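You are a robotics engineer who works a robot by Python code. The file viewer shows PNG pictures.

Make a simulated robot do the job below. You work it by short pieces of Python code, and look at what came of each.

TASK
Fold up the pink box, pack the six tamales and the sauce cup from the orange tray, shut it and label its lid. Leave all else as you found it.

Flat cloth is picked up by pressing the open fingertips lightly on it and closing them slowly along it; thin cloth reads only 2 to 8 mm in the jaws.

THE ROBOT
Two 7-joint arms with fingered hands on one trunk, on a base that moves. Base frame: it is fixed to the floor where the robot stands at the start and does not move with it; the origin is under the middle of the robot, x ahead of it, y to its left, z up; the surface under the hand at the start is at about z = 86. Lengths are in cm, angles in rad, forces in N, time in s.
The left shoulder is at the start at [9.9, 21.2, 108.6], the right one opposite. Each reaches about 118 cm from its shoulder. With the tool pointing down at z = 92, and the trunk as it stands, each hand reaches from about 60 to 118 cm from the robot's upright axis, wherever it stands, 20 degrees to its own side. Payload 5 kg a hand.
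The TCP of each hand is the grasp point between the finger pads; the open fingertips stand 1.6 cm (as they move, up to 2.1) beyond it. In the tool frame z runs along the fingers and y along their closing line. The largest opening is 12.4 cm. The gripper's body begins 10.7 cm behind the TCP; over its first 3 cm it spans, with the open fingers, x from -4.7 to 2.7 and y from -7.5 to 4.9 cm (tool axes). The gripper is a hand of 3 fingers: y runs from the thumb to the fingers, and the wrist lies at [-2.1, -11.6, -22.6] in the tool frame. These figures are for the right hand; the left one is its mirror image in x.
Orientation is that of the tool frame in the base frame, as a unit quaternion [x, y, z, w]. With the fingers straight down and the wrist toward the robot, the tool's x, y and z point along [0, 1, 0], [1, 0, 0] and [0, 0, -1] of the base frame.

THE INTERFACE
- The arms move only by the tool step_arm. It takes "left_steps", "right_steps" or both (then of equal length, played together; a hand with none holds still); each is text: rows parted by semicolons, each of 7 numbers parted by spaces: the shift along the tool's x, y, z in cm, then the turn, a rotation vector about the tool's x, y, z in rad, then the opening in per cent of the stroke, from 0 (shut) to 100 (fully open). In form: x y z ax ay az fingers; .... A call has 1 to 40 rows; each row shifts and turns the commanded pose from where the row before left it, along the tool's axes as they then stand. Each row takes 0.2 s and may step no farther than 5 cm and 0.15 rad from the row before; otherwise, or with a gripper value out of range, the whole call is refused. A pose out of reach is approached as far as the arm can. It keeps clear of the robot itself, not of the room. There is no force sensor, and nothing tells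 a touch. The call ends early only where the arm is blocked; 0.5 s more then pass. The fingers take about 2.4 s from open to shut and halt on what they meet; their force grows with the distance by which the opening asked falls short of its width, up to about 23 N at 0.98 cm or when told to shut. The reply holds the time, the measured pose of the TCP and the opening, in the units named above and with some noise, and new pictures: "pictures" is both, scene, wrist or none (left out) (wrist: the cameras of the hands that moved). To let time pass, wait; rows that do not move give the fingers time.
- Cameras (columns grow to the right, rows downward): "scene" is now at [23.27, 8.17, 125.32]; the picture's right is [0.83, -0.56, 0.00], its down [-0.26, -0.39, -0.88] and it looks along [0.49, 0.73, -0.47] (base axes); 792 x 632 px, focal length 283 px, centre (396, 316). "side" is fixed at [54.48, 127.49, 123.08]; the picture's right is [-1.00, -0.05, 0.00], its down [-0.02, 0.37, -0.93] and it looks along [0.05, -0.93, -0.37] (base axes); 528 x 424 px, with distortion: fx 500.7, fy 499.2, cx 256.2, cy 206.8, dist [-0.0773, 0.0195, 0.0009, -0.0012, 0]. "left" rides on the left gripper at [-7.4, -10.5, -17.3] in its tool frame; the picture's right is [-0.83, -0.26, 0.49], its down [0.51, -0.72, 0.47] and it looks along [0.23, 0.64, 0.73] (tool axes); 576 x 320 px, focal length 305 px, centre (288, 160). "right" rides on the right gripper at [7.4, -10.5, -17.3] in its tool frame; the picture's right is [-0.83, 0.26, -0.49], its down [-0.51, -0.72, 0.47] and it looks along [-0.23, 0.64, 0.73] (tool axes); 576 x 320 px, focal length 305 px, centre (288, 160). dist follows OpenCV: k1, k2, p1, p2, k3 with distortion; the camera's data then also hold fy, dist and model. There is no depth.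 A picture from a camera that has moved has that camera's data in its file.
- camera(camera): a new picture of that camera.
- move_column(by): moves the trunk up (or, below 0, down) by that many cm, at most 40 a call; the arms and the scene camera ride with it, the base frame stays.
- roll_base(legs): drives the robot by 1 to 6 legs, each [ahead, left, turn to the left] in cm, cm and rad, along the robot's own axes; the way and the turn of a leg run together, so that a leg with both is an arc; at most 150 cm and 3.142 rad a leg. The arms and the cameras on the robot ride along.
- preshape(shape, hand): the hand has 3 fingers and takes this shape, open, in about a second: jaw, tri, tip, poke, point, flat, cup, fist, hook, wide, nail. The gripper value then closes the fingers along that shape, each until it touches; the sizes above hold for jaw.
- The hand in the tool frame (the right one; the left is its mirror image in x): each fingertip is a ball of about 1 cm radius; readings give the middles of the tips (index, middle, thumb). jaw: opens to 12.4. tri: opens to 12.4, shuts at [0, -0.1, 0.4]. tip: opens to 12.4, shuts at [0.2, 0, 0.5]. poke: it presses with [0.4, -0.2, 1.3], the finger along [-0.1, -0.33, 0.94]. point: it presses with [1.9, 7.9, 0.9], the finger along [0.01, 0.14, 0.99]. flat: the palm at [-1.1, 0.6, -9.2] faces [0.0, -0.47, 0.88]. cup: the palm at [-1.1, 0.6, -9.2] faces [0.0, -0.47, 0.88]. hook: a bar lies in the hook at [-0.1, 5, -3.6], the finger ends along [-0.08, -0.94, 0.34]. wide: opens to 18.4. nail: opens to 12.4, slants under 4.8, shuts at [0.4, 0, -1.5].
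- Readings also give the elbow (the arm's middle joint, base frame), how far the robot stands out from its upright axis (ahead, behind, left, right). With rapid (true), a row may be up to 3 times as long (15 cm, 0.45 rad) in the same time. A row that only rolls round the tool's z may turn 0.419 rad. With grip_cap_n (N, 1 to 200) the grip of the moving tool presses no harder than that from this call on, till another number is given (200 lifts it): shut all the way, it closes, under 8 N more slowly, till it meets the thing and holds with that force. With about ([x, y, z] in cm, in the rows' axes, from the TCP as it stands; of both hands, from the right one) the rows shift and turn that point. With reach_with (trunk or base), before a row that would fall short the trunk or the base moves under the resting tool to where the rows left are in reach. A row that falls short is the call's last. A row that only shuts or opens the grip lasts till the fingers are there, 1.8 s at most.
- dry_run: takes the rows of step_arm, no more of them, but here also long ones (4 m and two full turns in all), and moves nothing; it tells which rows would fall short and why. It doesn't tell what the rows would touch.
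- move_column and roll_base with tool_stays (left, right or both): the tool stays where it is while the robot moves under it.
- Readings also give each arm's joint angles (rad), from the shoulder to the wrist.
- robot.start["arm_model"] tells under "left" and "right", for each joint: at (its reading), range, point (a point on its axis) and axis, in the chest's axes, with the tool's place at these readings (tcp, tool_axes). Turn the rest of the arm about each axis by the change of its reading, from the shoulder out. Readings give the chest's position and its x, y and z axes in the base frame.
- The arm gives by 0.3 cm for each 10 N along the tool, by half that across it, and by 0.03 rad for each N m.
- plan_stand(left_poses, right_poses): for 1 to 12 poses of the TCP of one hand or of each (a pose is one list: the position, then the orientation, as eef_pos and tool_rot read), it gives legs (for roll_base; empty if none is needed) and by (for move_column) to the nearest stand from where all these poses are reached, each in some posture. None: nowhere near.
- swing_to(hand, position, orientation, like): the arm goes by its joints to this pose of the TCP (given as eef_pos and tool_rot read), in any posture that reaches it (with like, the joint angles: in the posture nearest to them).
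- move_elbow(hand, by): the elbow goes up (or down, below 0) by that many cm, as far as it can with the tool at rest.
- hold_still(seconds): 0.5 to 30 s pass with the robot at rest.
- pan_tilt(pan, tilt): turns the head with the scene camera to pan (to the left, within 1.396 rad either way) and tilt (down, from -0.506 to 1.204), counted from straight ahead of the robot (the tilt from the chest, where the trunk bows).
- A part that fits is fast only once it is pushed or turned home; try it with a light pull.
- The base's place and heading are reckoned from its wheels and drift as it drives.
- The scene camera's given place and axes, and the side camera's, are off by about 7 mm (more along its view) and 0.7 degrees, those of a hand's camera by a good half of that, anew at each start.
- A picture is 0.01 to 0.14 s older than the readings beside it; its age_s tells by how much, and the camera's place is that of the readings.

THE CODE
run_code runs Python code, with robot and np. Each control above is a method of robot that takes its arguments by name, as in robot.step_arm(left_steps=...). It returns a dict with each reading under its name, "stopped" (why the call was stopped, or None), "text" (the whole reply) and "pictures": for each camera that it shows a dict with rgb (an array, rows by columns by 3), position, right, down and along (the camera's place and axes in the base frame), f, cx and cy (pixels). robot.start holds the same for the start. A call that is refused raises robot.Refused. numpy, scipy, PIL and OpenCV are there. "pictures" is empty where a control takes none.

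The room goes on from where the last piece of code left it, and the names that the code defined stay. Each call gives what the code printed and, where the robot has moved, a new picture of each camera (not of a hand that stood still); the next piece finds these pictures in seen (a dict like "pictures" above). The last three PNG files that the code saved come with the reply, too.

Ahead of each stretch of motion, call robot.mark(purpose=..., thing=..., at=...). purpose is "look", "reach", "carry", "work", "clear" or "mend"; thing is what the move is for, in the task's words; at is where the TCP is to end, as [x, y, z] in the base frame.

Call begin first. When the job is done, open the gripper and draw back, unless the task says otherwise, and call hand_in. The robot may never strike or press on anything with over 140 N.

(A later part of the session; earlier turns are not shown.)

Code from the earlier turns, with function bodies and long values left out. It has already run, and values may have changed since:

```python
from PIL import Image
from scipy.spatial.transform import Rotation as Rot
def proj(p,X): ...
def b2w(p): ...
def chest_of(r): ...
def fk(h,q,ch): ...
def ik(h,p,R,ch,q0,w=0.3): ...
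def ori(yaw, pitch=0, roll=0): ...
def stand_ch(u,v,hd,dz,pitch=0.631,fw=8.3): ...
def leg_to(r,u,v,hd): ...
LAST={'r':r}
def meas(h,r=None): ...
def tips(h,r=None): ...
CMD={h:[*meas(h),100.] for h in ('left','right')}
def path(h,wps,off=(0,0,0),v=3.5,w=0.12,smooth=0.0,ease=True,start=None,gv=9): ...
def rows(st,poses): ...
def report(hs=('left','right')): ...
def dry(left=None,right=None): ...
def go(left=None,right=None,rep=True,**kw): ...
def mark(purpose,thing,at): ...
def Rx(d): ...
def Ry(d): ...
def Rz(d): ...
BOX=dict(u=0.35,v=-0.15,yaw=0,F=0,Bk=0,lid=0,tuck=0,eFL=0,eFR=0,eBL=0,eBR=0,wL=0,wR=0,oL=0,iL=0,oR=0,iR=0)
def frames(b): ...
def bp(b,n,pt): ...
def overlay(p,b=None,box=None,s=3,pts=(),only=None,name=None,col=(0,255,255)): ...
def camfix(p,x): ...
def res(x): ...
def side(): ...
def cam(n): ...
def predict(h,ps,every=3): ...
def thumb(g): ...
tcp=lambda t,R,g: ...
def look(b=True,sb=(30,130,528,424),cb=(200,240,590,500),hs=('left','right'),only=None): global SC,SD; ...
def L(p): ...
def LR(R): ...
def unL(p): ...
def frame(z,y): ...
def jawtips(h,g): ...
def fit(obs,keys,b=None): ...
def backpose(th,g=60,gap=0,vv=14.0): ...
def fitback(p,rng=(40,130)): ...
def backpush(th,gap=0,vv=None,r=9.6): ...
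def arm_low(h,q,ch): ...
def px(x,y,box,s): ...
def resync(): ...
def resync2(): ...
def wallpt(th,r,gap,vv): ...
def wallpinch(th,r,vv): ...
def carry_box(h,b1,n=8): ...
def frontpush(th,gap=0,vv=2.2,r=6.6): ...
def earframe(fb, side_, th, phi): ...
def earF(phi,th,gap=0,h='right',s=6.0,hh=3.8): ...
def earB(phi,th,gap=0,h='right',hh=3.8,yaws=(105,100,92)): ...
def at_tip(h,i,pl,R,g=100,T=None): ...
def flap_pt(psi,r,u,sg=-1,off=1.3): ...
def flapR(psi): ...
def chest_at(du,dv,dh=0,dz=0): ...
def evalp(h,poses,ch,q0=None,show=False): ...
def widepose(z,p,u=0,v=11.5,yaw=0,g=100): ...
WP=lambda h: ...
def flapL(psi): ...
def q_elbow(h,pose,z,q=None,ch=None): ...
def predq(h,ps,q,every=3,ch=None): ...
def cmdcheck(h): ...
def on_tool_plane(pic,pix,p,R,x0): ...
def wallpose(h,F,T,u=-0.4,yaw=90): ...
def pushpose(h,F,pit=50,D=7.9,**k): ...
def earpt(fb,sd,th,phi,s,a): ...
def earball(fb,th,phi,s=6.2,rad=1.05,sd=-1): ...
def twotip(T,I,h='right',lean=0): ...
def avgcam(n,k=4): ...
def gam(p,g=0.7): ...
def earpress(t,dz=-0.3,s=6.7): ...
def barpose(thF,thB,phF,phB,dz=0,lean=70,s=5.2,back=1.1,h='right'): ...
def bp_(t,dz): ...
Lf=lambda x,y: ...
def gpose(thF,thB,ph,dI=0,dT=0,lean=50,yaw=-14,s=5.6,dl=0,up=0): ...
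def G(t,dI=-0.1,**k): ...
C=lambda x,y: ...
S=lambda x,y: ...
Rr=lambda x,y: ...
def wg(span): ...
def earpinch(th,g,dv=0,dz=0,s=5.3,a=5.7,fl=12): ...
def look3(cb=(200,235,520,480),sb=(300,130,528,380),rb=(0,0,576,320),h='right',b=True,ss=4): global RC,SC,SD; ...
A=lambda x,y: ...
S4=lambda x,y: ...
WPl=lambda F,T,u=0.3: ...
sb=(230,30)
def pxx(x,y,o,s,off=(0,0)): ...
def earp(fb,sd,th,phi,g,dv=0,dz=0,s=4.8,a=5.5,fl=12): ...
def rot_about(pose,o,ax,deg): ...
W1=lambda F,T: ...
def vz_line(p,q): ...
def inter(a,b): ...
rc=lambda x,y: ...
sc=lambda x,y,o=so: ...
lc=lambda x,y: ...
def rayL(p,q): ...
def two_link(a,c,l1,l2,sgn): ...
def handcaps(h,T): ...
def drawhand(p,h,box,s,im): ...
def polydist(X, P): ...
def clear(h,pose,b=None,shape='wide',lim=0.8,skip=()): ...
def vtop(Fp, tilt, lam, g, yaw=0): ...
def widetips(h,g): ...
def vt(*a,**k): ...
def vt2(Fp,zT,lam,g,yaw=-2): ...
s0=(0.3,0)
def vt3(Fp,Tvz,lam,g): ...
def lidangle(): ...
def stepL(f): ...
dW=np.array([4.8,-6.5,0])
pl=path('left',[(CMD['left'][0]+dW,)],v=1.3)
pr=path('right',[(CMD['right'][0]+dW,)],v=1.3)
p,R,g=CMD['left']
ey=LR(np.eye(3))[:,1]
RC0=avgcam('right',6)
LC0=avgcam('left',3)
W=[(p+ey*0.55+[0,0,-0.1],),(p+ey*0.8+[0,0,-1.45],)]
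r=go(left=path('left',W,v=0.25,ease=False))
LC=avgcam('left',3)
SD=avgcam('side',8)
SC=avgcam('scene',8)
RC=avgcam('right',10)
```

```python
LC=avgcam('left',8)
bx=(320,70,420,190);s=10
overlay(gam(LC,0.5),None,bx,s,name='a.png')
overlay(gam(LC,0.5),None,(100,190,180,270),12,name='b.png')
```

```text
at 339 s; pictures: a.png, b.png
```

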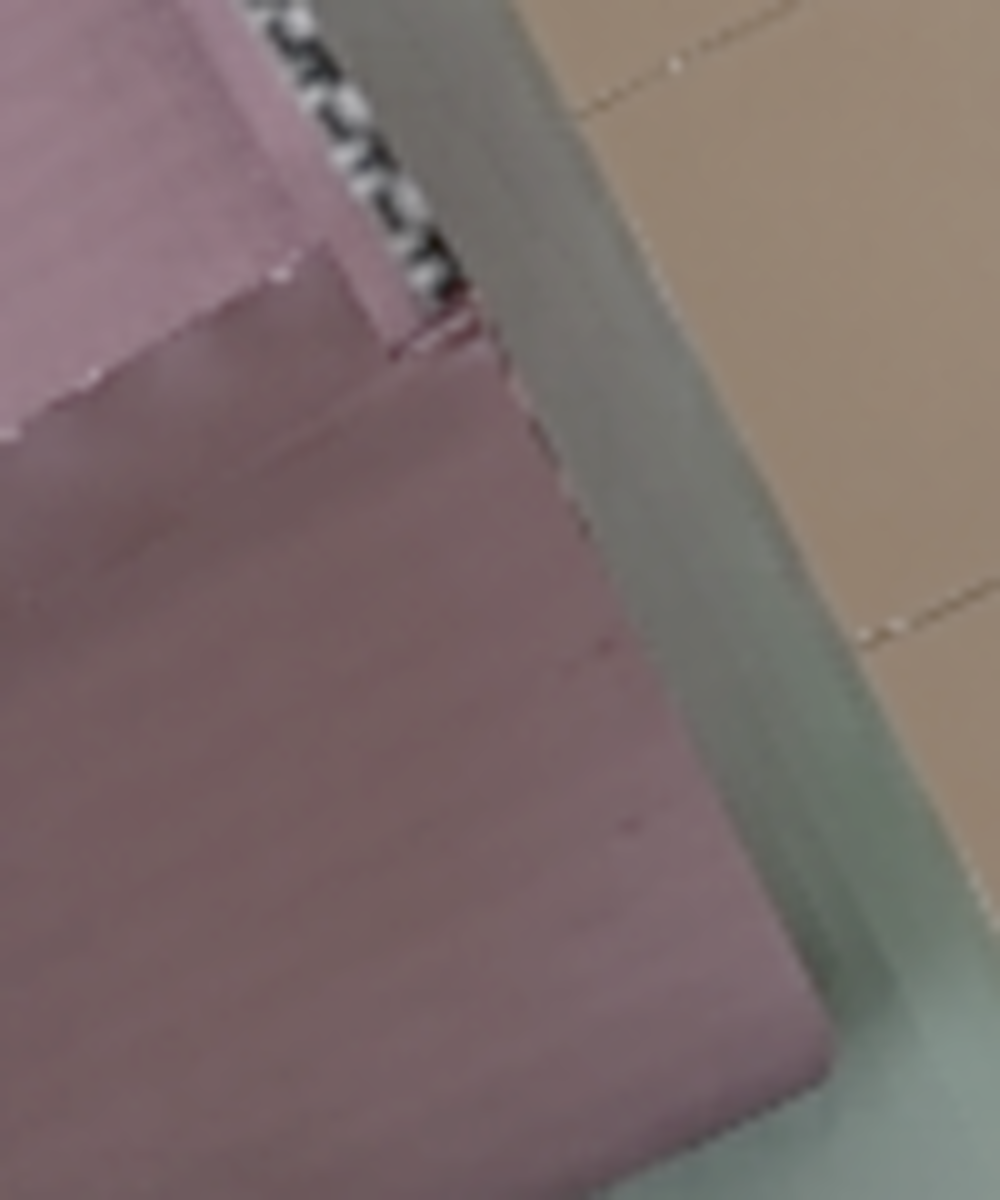

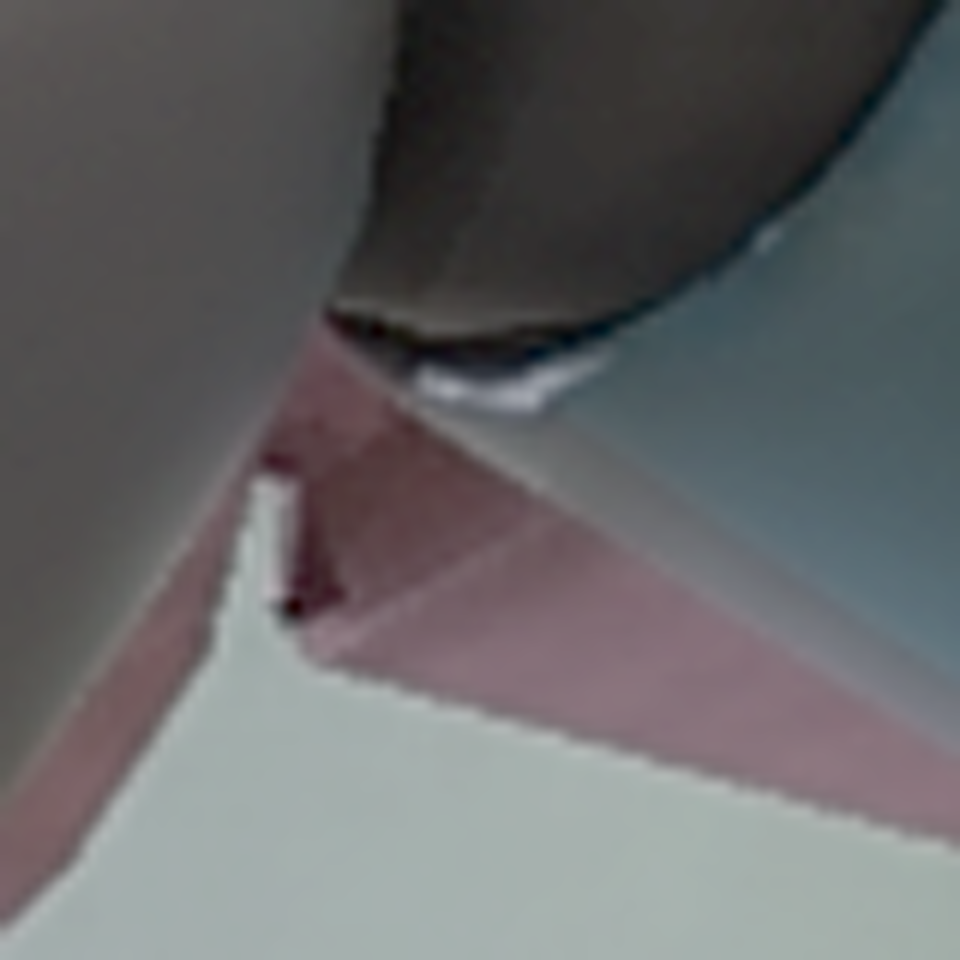

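```python
p,R,g=CMD['left']
r=go(left=path('left',[(p+[0,0,-0.5],)],v=0.25,ease=False));print(r['left_fingertips'])
RC0=avgcam('right',6)
pm=meas('left')[0];q=np.array([p[0],p[1],pm[2]])
mark('work','pink box: check that the left tabs hold',q)
r=go(left=[[q+[0,0,-0.3],R,0],[q,R,0],[q-ey*0.2,R,20],[q-ey*0.4,R,24],[q-ey*0.4,R,24],[q-ey*0.4,R,24]]);print(r['left_fingertips']);report(('right',))
RC=avgcam('right',6);SC=avgcam('scene',4)
Image.fromarray(np.hstack([overlay(gam(RC0,0.5),None,(70,125,220,300),5),overlay(gam(RC,0.5),None,(70,125,220,300),5)])).save('a.png')
overlay(gam(SC,0.55),None,(285,335,375,425),11,name='b.png')
```

```text
left tcp [-6.29 24.5   2.27] err [0.06 0.11 0.82] rot err [-0.13 -0.22  0.26] w 1.59 elbow [-45.  53.  15.] q [ 0.67  0.93 -0.27  1.94  1.52 -1.42 -0.91]
   tips [[-6.97, 23.14, 2.0], [-4.54, 23.34, 1.93], [-6.4, 25.59, 2.18]]
[[-0.88, 1.23, 0.27], [1.55, 1.42, 0.35], [0.07, -1.09, 0.09]]
left tcp [-6.32 24.2   2.26] err [-0.03  0.21 -0.01] rot err [0.01 0.11 0.01] w 2.94 elbow [-45.  53.  15.] q [ 0.67  0.93 -0.28  1.95  1.52 -1.43 -0.9 ]
   tips [[-6.93, 21.85, 1.88], [-4.35, 22.15, 1.83], [-6.65, 26.4, 2.05]]
[[-0.96, 2.23, 0.38], [1.63, 2.33, 0.43], [0.01, -2.22, 0.21]]
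right tcp [-2.89  0.48  4.82] err [ 0.12 -0.28 -0.14] rot err [-0.    0.32 -0.14] w 17.0 elbow [-30. -59.  20.] q [ 1.25  0.83 -1.33  1.9   1.76 -0.33  0.54]
   tips [[5.87, 3.27, 5.71], [6.33, 2.44, 3.53], [-11.04, -3.83, 5.61]]
at 342 s; pictures: scene, left, side, a.png, b.png
```

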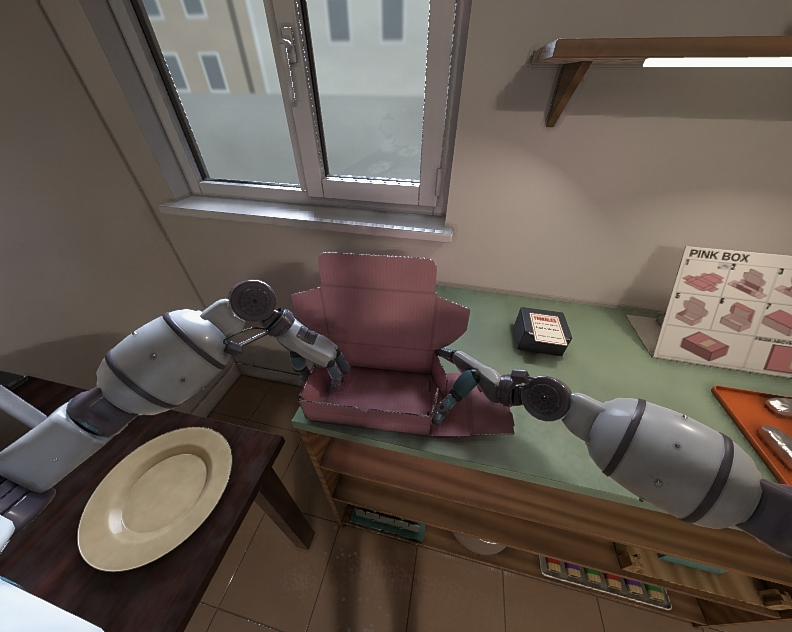

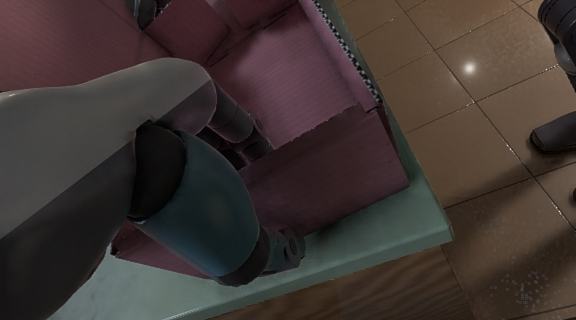

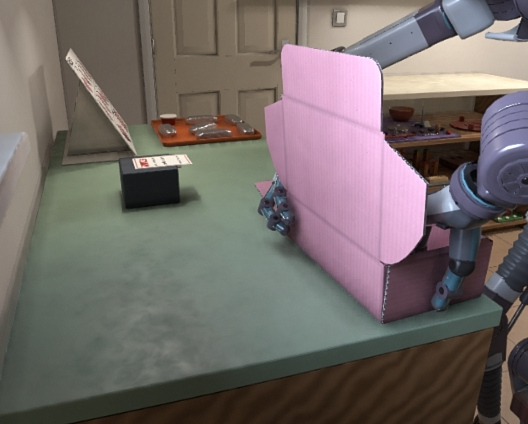

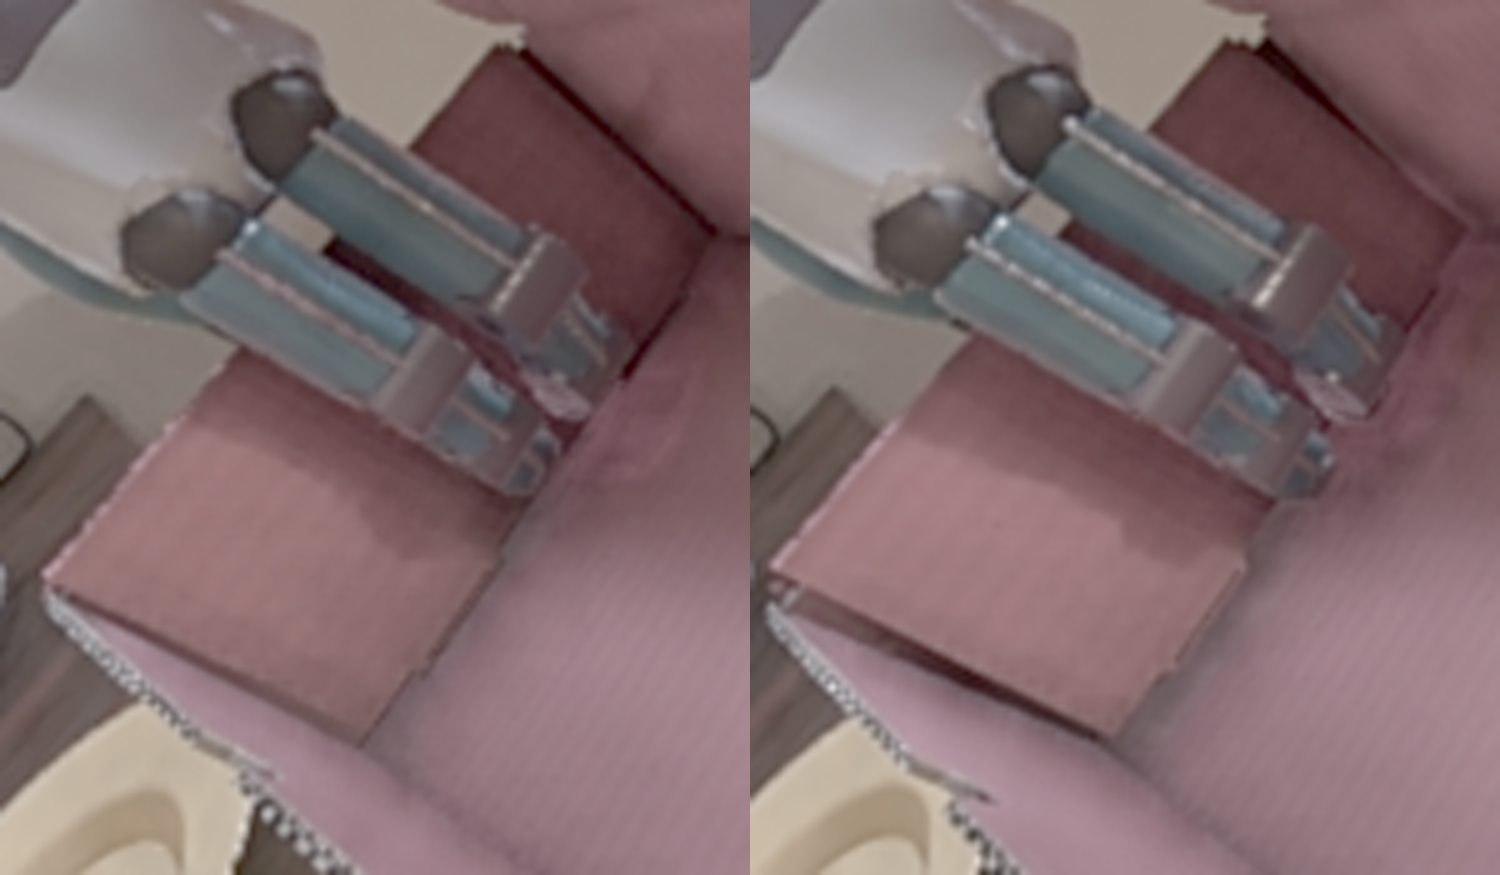

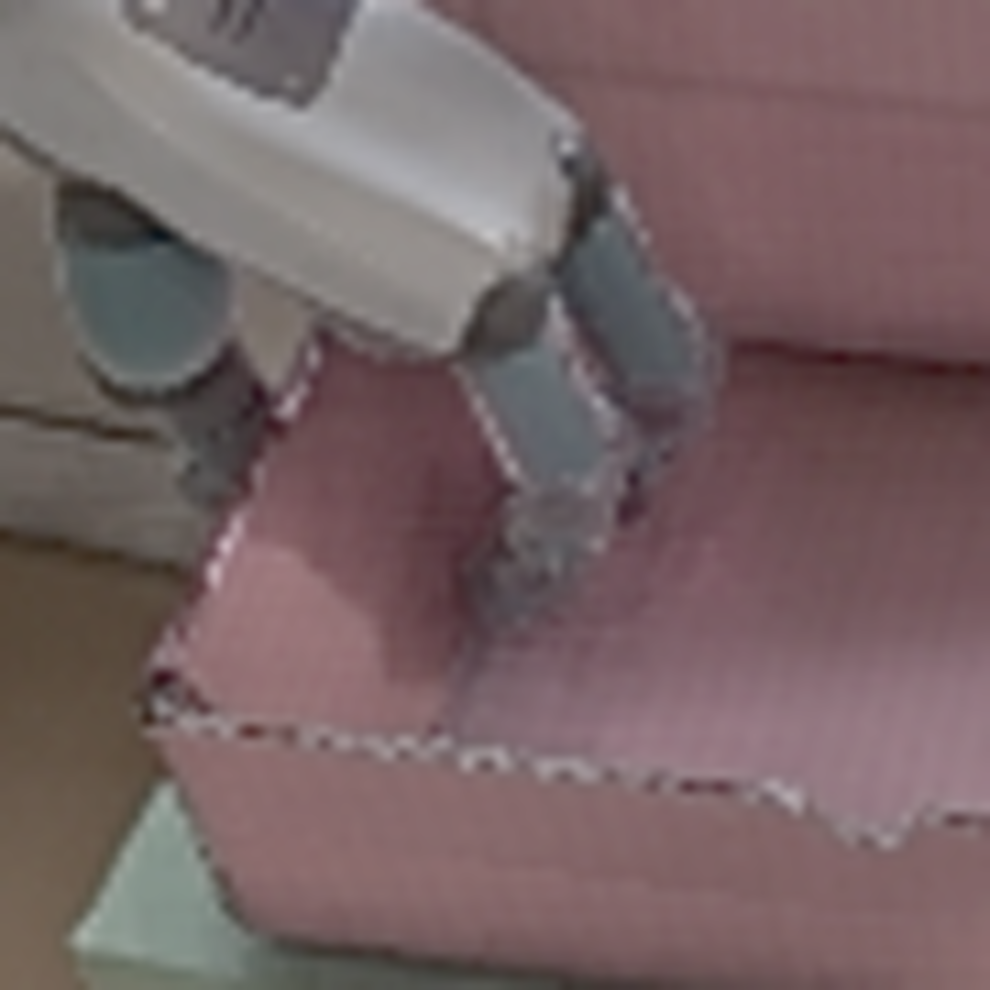

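```python
SC=avgcam('scene',6);SD=avgcam('side',4);RC=avgcam('right',4)
overlay(gam(SC,0.6),BOX,(290,325,530,450),6,tips('right'),name='a.png',only=['floor','F','Bk','eFR','eBR','oR','iR'])
overlay(SD,BOX,(230,30,528,350),4,tips('right'),name='b.png',only=['Bk','lid','oL','iR'])
overlay(gam(RC,0.55),None,None,2,tips('right'),name='c.png')
```

```text
at 342 s; pictures: a.png, b.png, c.png
```

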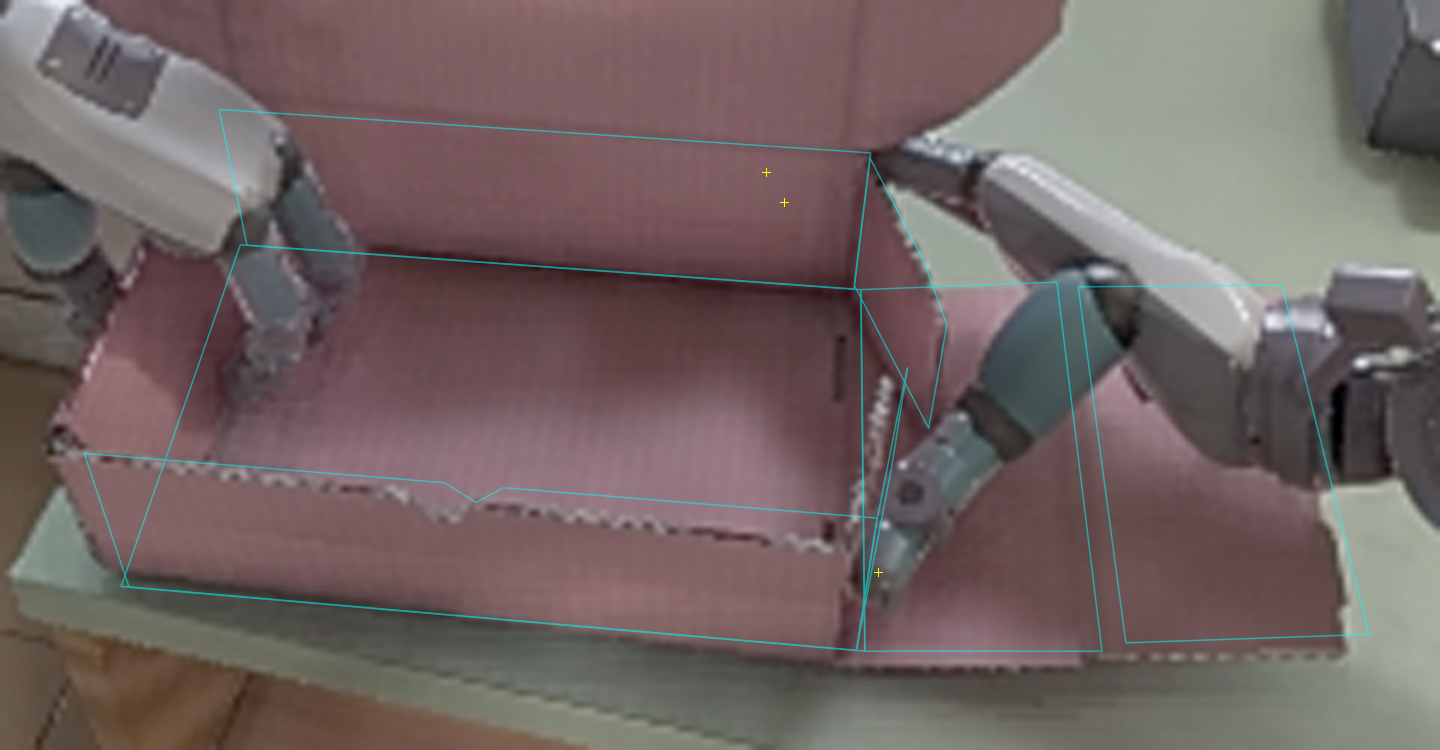

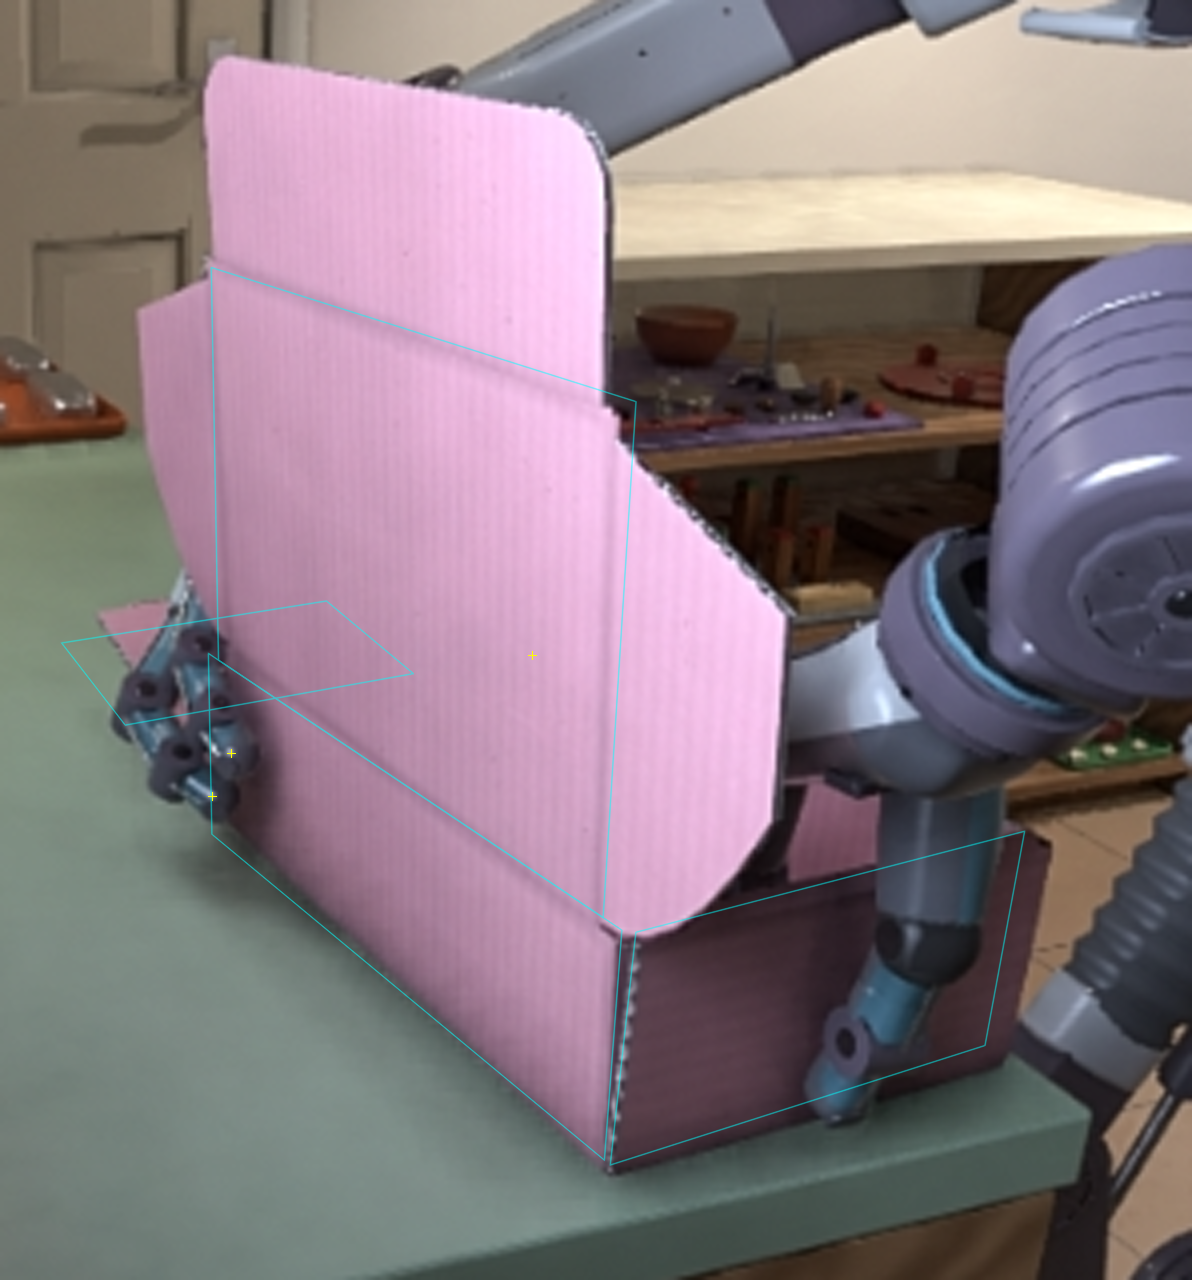

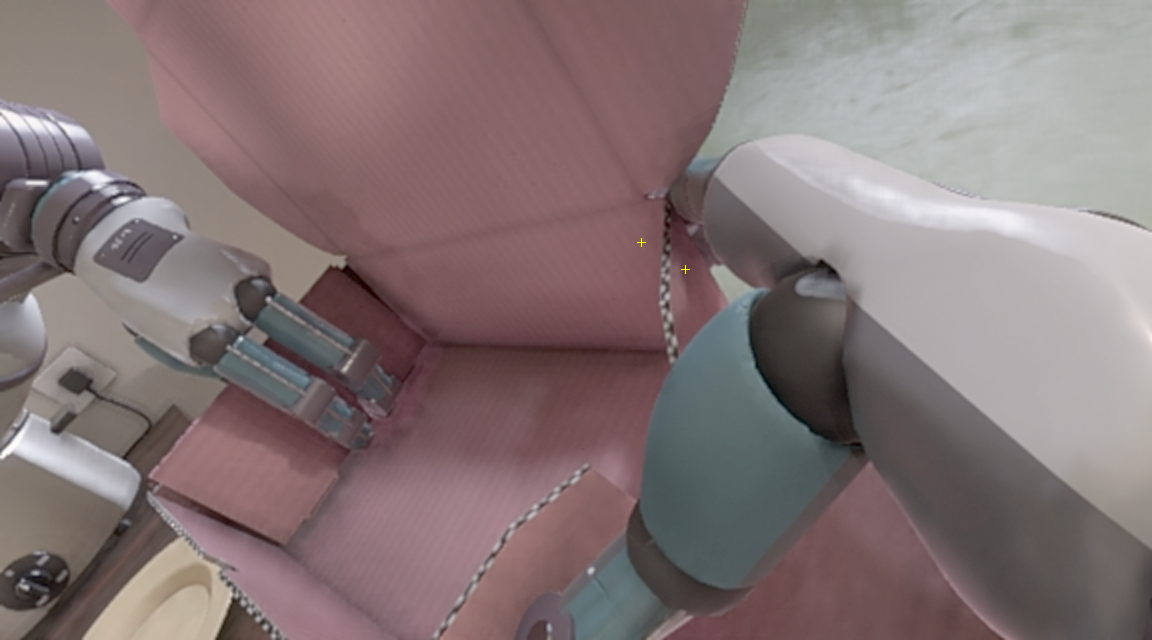

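```python
o6=(290,325)
obs=[(SC,('F',(-8.3,-13.45)),pxx(850,548,o6,6,s0)),(SC,('F',(0,-13.45)),pxx(838,655,o6,6,s0)),(SC,('F',(-8.3,13.45)),pxx(54,455,o6,6,(1.5,0))),(SC,('floor',(8.06,-13.3,0.14)),pxx(848,292,o6,6,s0)),(SC,('eFR',(-6.6,-7.7)),pxx(887,380,o6,6,s0)),
(SD,('floor',(8.3,13.75)),pxx(610,1172,sb,4)),(SD,('lid',(16,-12.55)),pxx(206,260,sb,4)),(SD,('lid',(16,12.55)),pxx(614,410,sb,4)),(SD,('Bk',(8.3,13.45)),pxx(622,935,sb,4)),(SD,('iR',(7.6,-8.15)),pxx(97,612,sb,4)),
(RC,('Bk',(8.3,-13.45)),pxx(670,192,(0,0),2,(-1.5,1.0)))]
BOX.update(fit(obs,['u','v','yaw','F','Bk','eFR','oR']))
for p_,m,q in obs: print(m,(proj(p_,b2w(bp(BOX,*m)))-q).round(1))
print([unL(t).round(2) for t in tips('right')],[unL(t).round(2) for t in tips('left')])
print(clear('right',[*meas('right'),91.5]))
print('cmd',[unL(CMD['right'][0]+CMD['right'][1]@np.array(t)).round(2) for t in LAST['r']['right_fingertips']])
BOX['iL']=170
for rho in (30,35,40,45):
  for z in (3.0,2.4):
    Rl=ori(-90,0)@Rot.from_euler('y',rho,degrees=True).as_matrix()
    q_=[L((3,13.3,z)),LR(Rl),8]
    print(rho,z,Rl[:,2].round(2),clear('left',q_,dict(BOX,iL=180),shape='jaw',lim=0.6,skip=('eFL','eBL')),unL(q_[0]+q_[1]@np.array([-2,0,-9.5])).round(1))
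```

```text
{'u': -5.1, 'v': 11.7, 'yaw': 7.5, 'F': 86.7, 'Bk': 86.0, 'eFR': 80.5, 'oR': 16.4} res 3.7
('F', (-8.3, -13.45)) [ 0.2 -0.5]
('F', (0, -13.45)) [-0.8  0.4]
('F', (-8.3, 13.45)) [1.5 1.2]
('floor', (8.06, -13.3, 0.14)) [-1.2  0.5]
('eFR', (-6.6, -7.7)) [ 0.1 -0.6]
('floor', (8.3, 13.75)) [-0.1  0.9]
('lid', (16, -12.55)) [-0.4  2.7]
('lid', (16, 12.55)) [-0.2  0. ]
('Bk', (8.3, 13.45)) [-1.5  1.5]
('iR', (7.6, -8.15)) [-3.6 -0.4]
('Bk', (8.3, -13.45)) [0.2 3.7]
[array([ 9.81, -9.81,  5.71]), array([ 10.15, -10.7 ,   3.53]), array([ -7.89, -14.65,   5.61])] [array([-0.46, 10.27,  1.88]), array([ 2.13, 10.24,  1.83]), array([ 0.4 , 14.75,  2.05])]
{'f0-wR': 0.17, 'f0-Bk': 0.21, 'f1-Bk': 0.57, 'th1-eFR': 0.63, 'th2-F': 0.23, 'th2-eFR': -0.03}
cmd [array([ 9.72, -9.5 ,  5.89]), array([ 10.08, -10.38,   3.71]), array([ -7.97, -14.39,   5.7 ])]
30 3.0 [ 0.5   0.   -0.87] {'f0-iL': -0.05, 'f1-iL': -0.05, 'th2-oL': 0.0} [-3.5 13.3 10.2]
30 2.4 [ 0.5   0.   -0.87] {'f0-floor': 0.27, 'f0-iL': -0.05, 'f0-table': 0.56, 'f1-iL': -0.05, 'th2-oL': 0.0} [-3.5 13.3  9.6]
35 3.0 [ 0.57  0.   -0.82] {'f0-iL': -0.05, 'f1-iL': -0.05, 'th2-oL': 0.0} [-4.1 13.3  9.6]
35 2.4 [ 0.57  0.   -0.82] {'f0-floor': 0.23, 'f0-iL': -0.05, 'f0-table': 0.52, 'f1-iL': -0.05, 'th2-oL': 0.0, 'palm-sL': 0.46, 'palm-iL': 0.5} [-4.1 13.3  9. ]
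40 3.0 [ 0.64  0.   -0.77] {'f0-iL': -0.05, 'f1-iL': -0.05, 'th2-oL': 0.0, 'palm-sL': 0.43, 'palm-iL': 0.49} [-4.6 13.3  9. ]
40 2.4 [ 0.64  0.   -0.77] {'f0-floor': 0.2, 'f0-iL': -0.05, 'f0-table': 0.49, 'f1-iL': -0.05, 'th2-oL': 0.0, 'palm-oL': 0.45, 'palm-sL': -0.07, 'palm-iL': -0.03} [-4.6 13.3  8.4]
45 3.0 [ 0.71  0.   -0.71] {'f0-iL': -0.05, 'f1-iL': -0.05, 'th2-oL': 0.0, 'palm-oL': 0.35, 'palm-sL': -0.14, 'palm-iL': -0.11} [-5.1 13.3  8.3]
45 2.4 [ 0.71  0.   -0.71] {'f0-floor': 0.18, 'f0-iL': -0.05, 'f0-table': 0.47, 'f1-iL': -0.05, 'th2-oL': 0.0, 'palm-oL': -0.13, 'palm-sL': -0.64, 'palm-iL': -0.56} [-5.1 13.3  7.7]
at 342 s; pictures: none, as the robot has not moved
```

```python
def vt4(Tp,psi,zF,lam,g):
    # thumb tip at Tp, fingers deeper by the angle psi
    R0=frame((0,np.sin(np.radians(lam)),-np.cos(np.radians(lam))),(1,0,0));T=widetips('right',g)
    def mk(t):
        R=Rz(psi)@Ry(t)@R0;return np.array(Tp,float)-R@T[2],R
    from scipy.optimize import brentq
    t=brentq(lambda t:(mk(t)[0]+mk(t)[1]@T[:2].mean(0))[2]-zF,-20,20);p,R=mk(t)
    return [L(p)+np.array([0,0.1,0.12]),LR(R),g]
A1=vt4((-9.3,-15.2,5.6),12.5,4.6,65,100);A2=vt4((-9.95,-14.6,5.6),11.5,4.6,65,100);A3=vt4((-9.95,-13.7,5.6),11,4.6,65,100)
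for q_ in (A1,A2,A3): print([unL(q_[0]+q_[1]@t).round(1).tolist() for t in widetips('right',100)],clear('right',[q_[0]-[0,0.1,0.12],q_[1],100],lim=0.5))
p,R,g=CMD['right']
mark('mend','pink box: both long walls upright',A3[0])
r=go(right=[[p,R,100]],rep=False);print(r['right_gripper_width'])
ps=path('right',[A1,A2,A3],v=0.6,w=0.03,smooth=0.3)
r=go(right=ps);report(('left',));print([unL(t).round(2) for t in tips('right')])
SC=avgcam('scene',4);SD=avgcam('side',2)
overlay(gam(SC,0.6),BOX,(290,325,530,450),6,tips('right'),name='a.png',only=['floor','F','Bk','eFR','eBR'])
overlay(SD,BOX,(230,30,528,350),3,tips('right'),name='b.png',only=['Bk','lid','oL','iR'])
```

```text
[[10.4, -10.3, 5.8], [10.6, -11.3, 3.6], [-9.3, -15.1, 5.7]] {}
[[9.9, -10.0, 5.8], [10.0, -11.1, 3.6], [-9.9, -14.5, 5.7]] {'f0-wR': 0.22, 'f0-Bk': 0.12, 'f1-Bk': 0.44}
[[9.9, -9.3, 5.8], [10.1, -10.3, 3.6], [-9.9, -13.6, 5.7]] {'f0-Bk': 0.16, 'f0-eBR': 0.1, 'f0-wR': -0.17, 'f1-Bk': 0.47, 'th1-F': 0.08, 'th1-eFR': -0.21, 'th2-F': -0.19, 'th2-eFR': -0.26}
18.34
right tcp [-4.04  1.55  4.39] err [ 0.1  -0.24 -0.2 ] rot err [ 0.2   0.15 -0.25] w 18.33 elbow [-30. -60.  22.] q [ 1.3   0.84 -1.42  1.95  1.39 -0.21  0.94]
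   tips [[6.12, 3.51, 5.54], [6.44, 2.57, 3.38], [-13.35, -3.44, 5.54]]
left tcp [-6.28 24.07  2.38] err [0.01 0.08 0.11] rot err [0.01 0.11 0.01] w 2.93 elbow [-46.  54.  15.] q [ 0.67  0.93 -0.28  1.95  1.52 -1.43 -0.9 ]
   tips [[-6.8, 21.54, 1.9], [-4.39, 22.09, 1.86], [-6.57, 26.69, 2.05]]
[array([10.08, -9.62,  5.54]), array([ 10.28, -10.58,   3.38]), array([-10.12, -13.96,   5.54])]
at 345 s; pictures: scene, right, side, a.png, b.png
```

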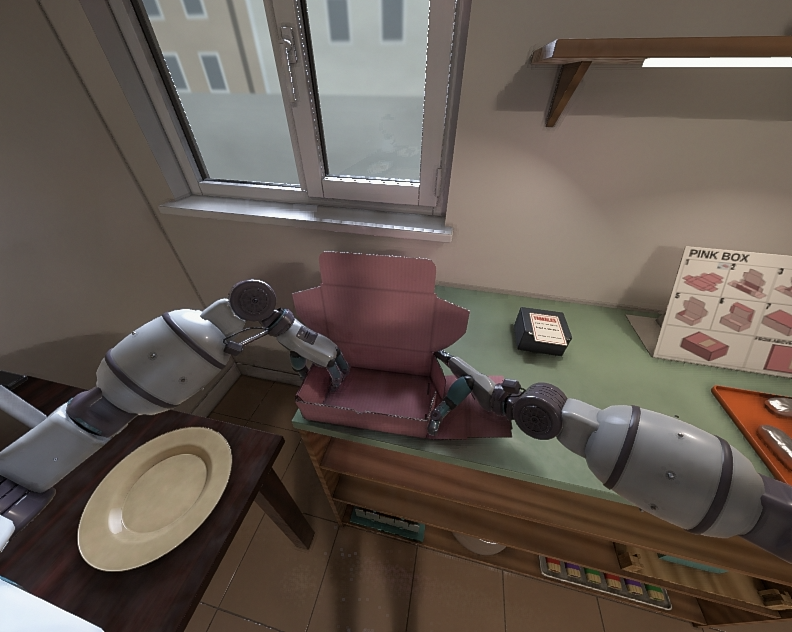

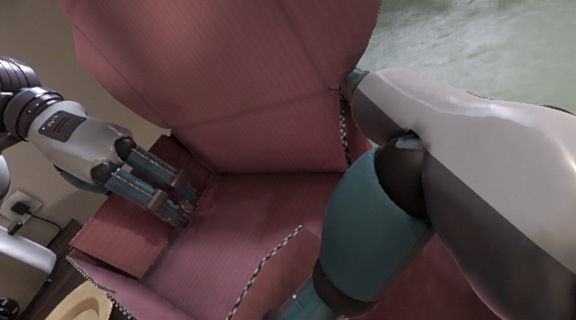

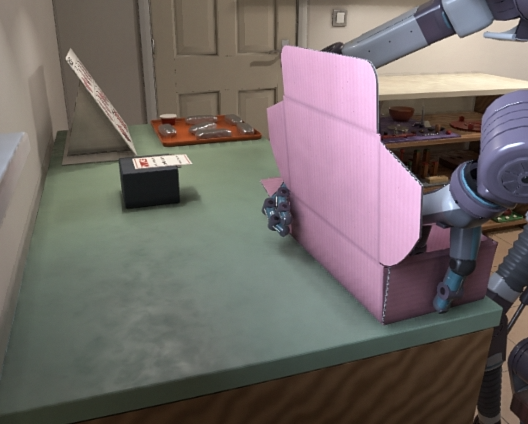

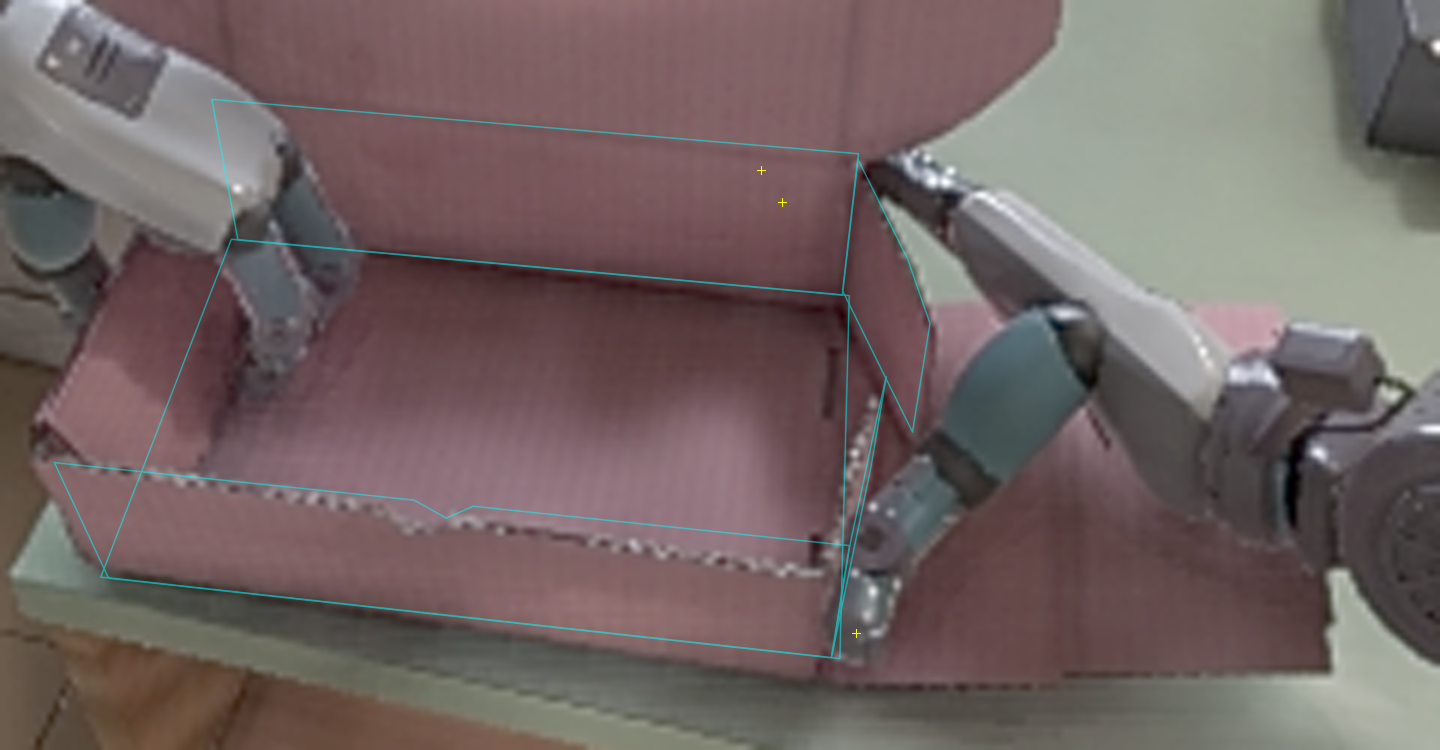

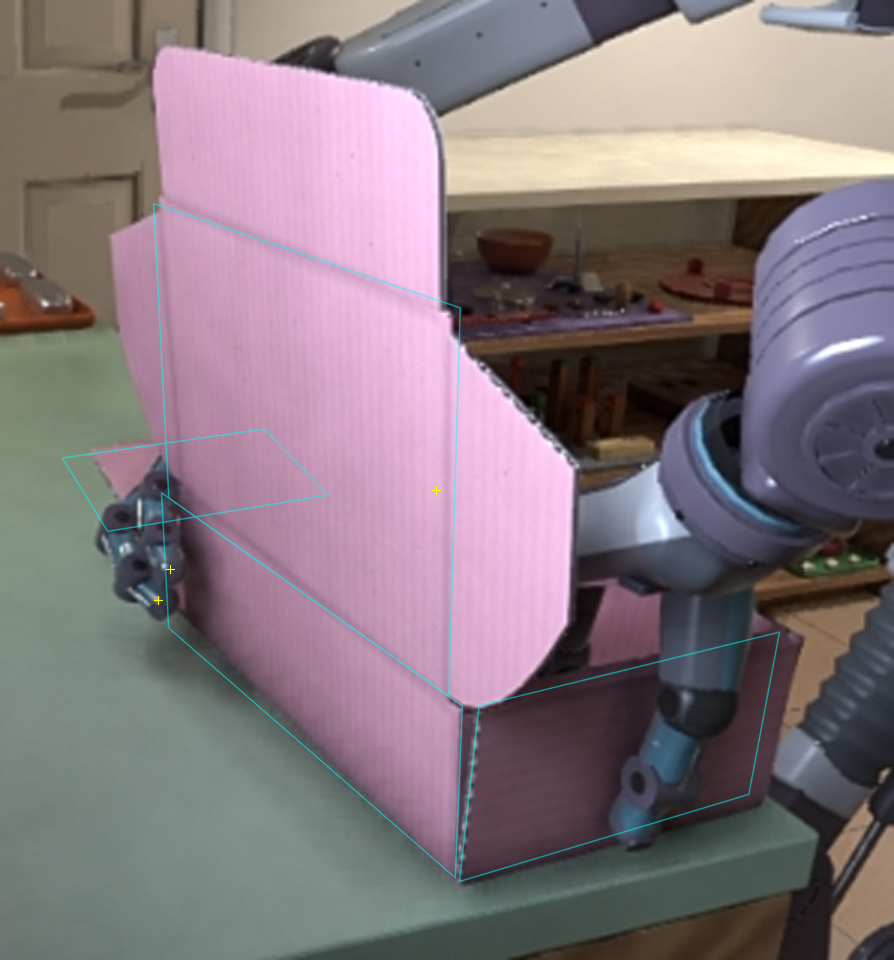

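```python
p,R,g=CMD['right'];ey=LR(np.eye(3))[:,1];ex=LR(np.eye(3))[:,0]
mark('work','pink box: both long walls upright',p)
r=go(right=[[p,R,96],[p+ey*0.1,R,92],[p+ey*0.2,R,88],[p+ey*0.3,R,84]]+[[p+ey*0.3,R,84]]*4);report(('left',));print([unL(t).round(2) for t in tips('right')],r['right_fingertips'])
SC=avgcam('scene',4);SD=avgcam('side',2)
overlay(gam(SC,0.6),BOX,(290,325,530,450),6,tips('right'),name='a.png',only=['floor','F','Bk','eFR','eBR'])
overlay(SD,BOX,(230,30,528,350),4,tips('right'),name='b.png',only=['Bk','lid','oL','iR'])
```

```text
right tcp [-4.01  1.65  4.37] err [ 0.16 -0.44 -0.22] rot err [ 0.13  0.36 -0.11] w 18.28 elbow [-30. -60.  21.] q [ 1.3   0.83 -1.42  1.95  1.39 -0.22  0.94]
   tips [[5.86, 3.53, 5.44], [6.15, 2.74, 3.24], [-13.13, -3.2, 5.57]]
left tcp [-6.33 24.25  2.32] err [-0.04  0.26  0.05] rot err [0.12 0.1  0.01] w 2.91 elbow [-46.  54.  15.] q [ 0.67  0.93 -0.28  1.95  1.52 -1.43 -0.9 ]
   tips [[-6.84, 21.72, 1.84], [-4.44, 22.27, 1.79], [-6.6, 26.92, 2.01]]
[array([ 9.83, -9.56,  5.44]), array([ 10.01, -10.38,   3.24]), array([ -9.87, -13.76,   5.57])] [[0.76, 9.91, -1.81], [-1.59, 10.02, -1.66], [0.01, -10.22, -1.91]]
at 347 s; pictures: scene, side, a.png, b.png
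```

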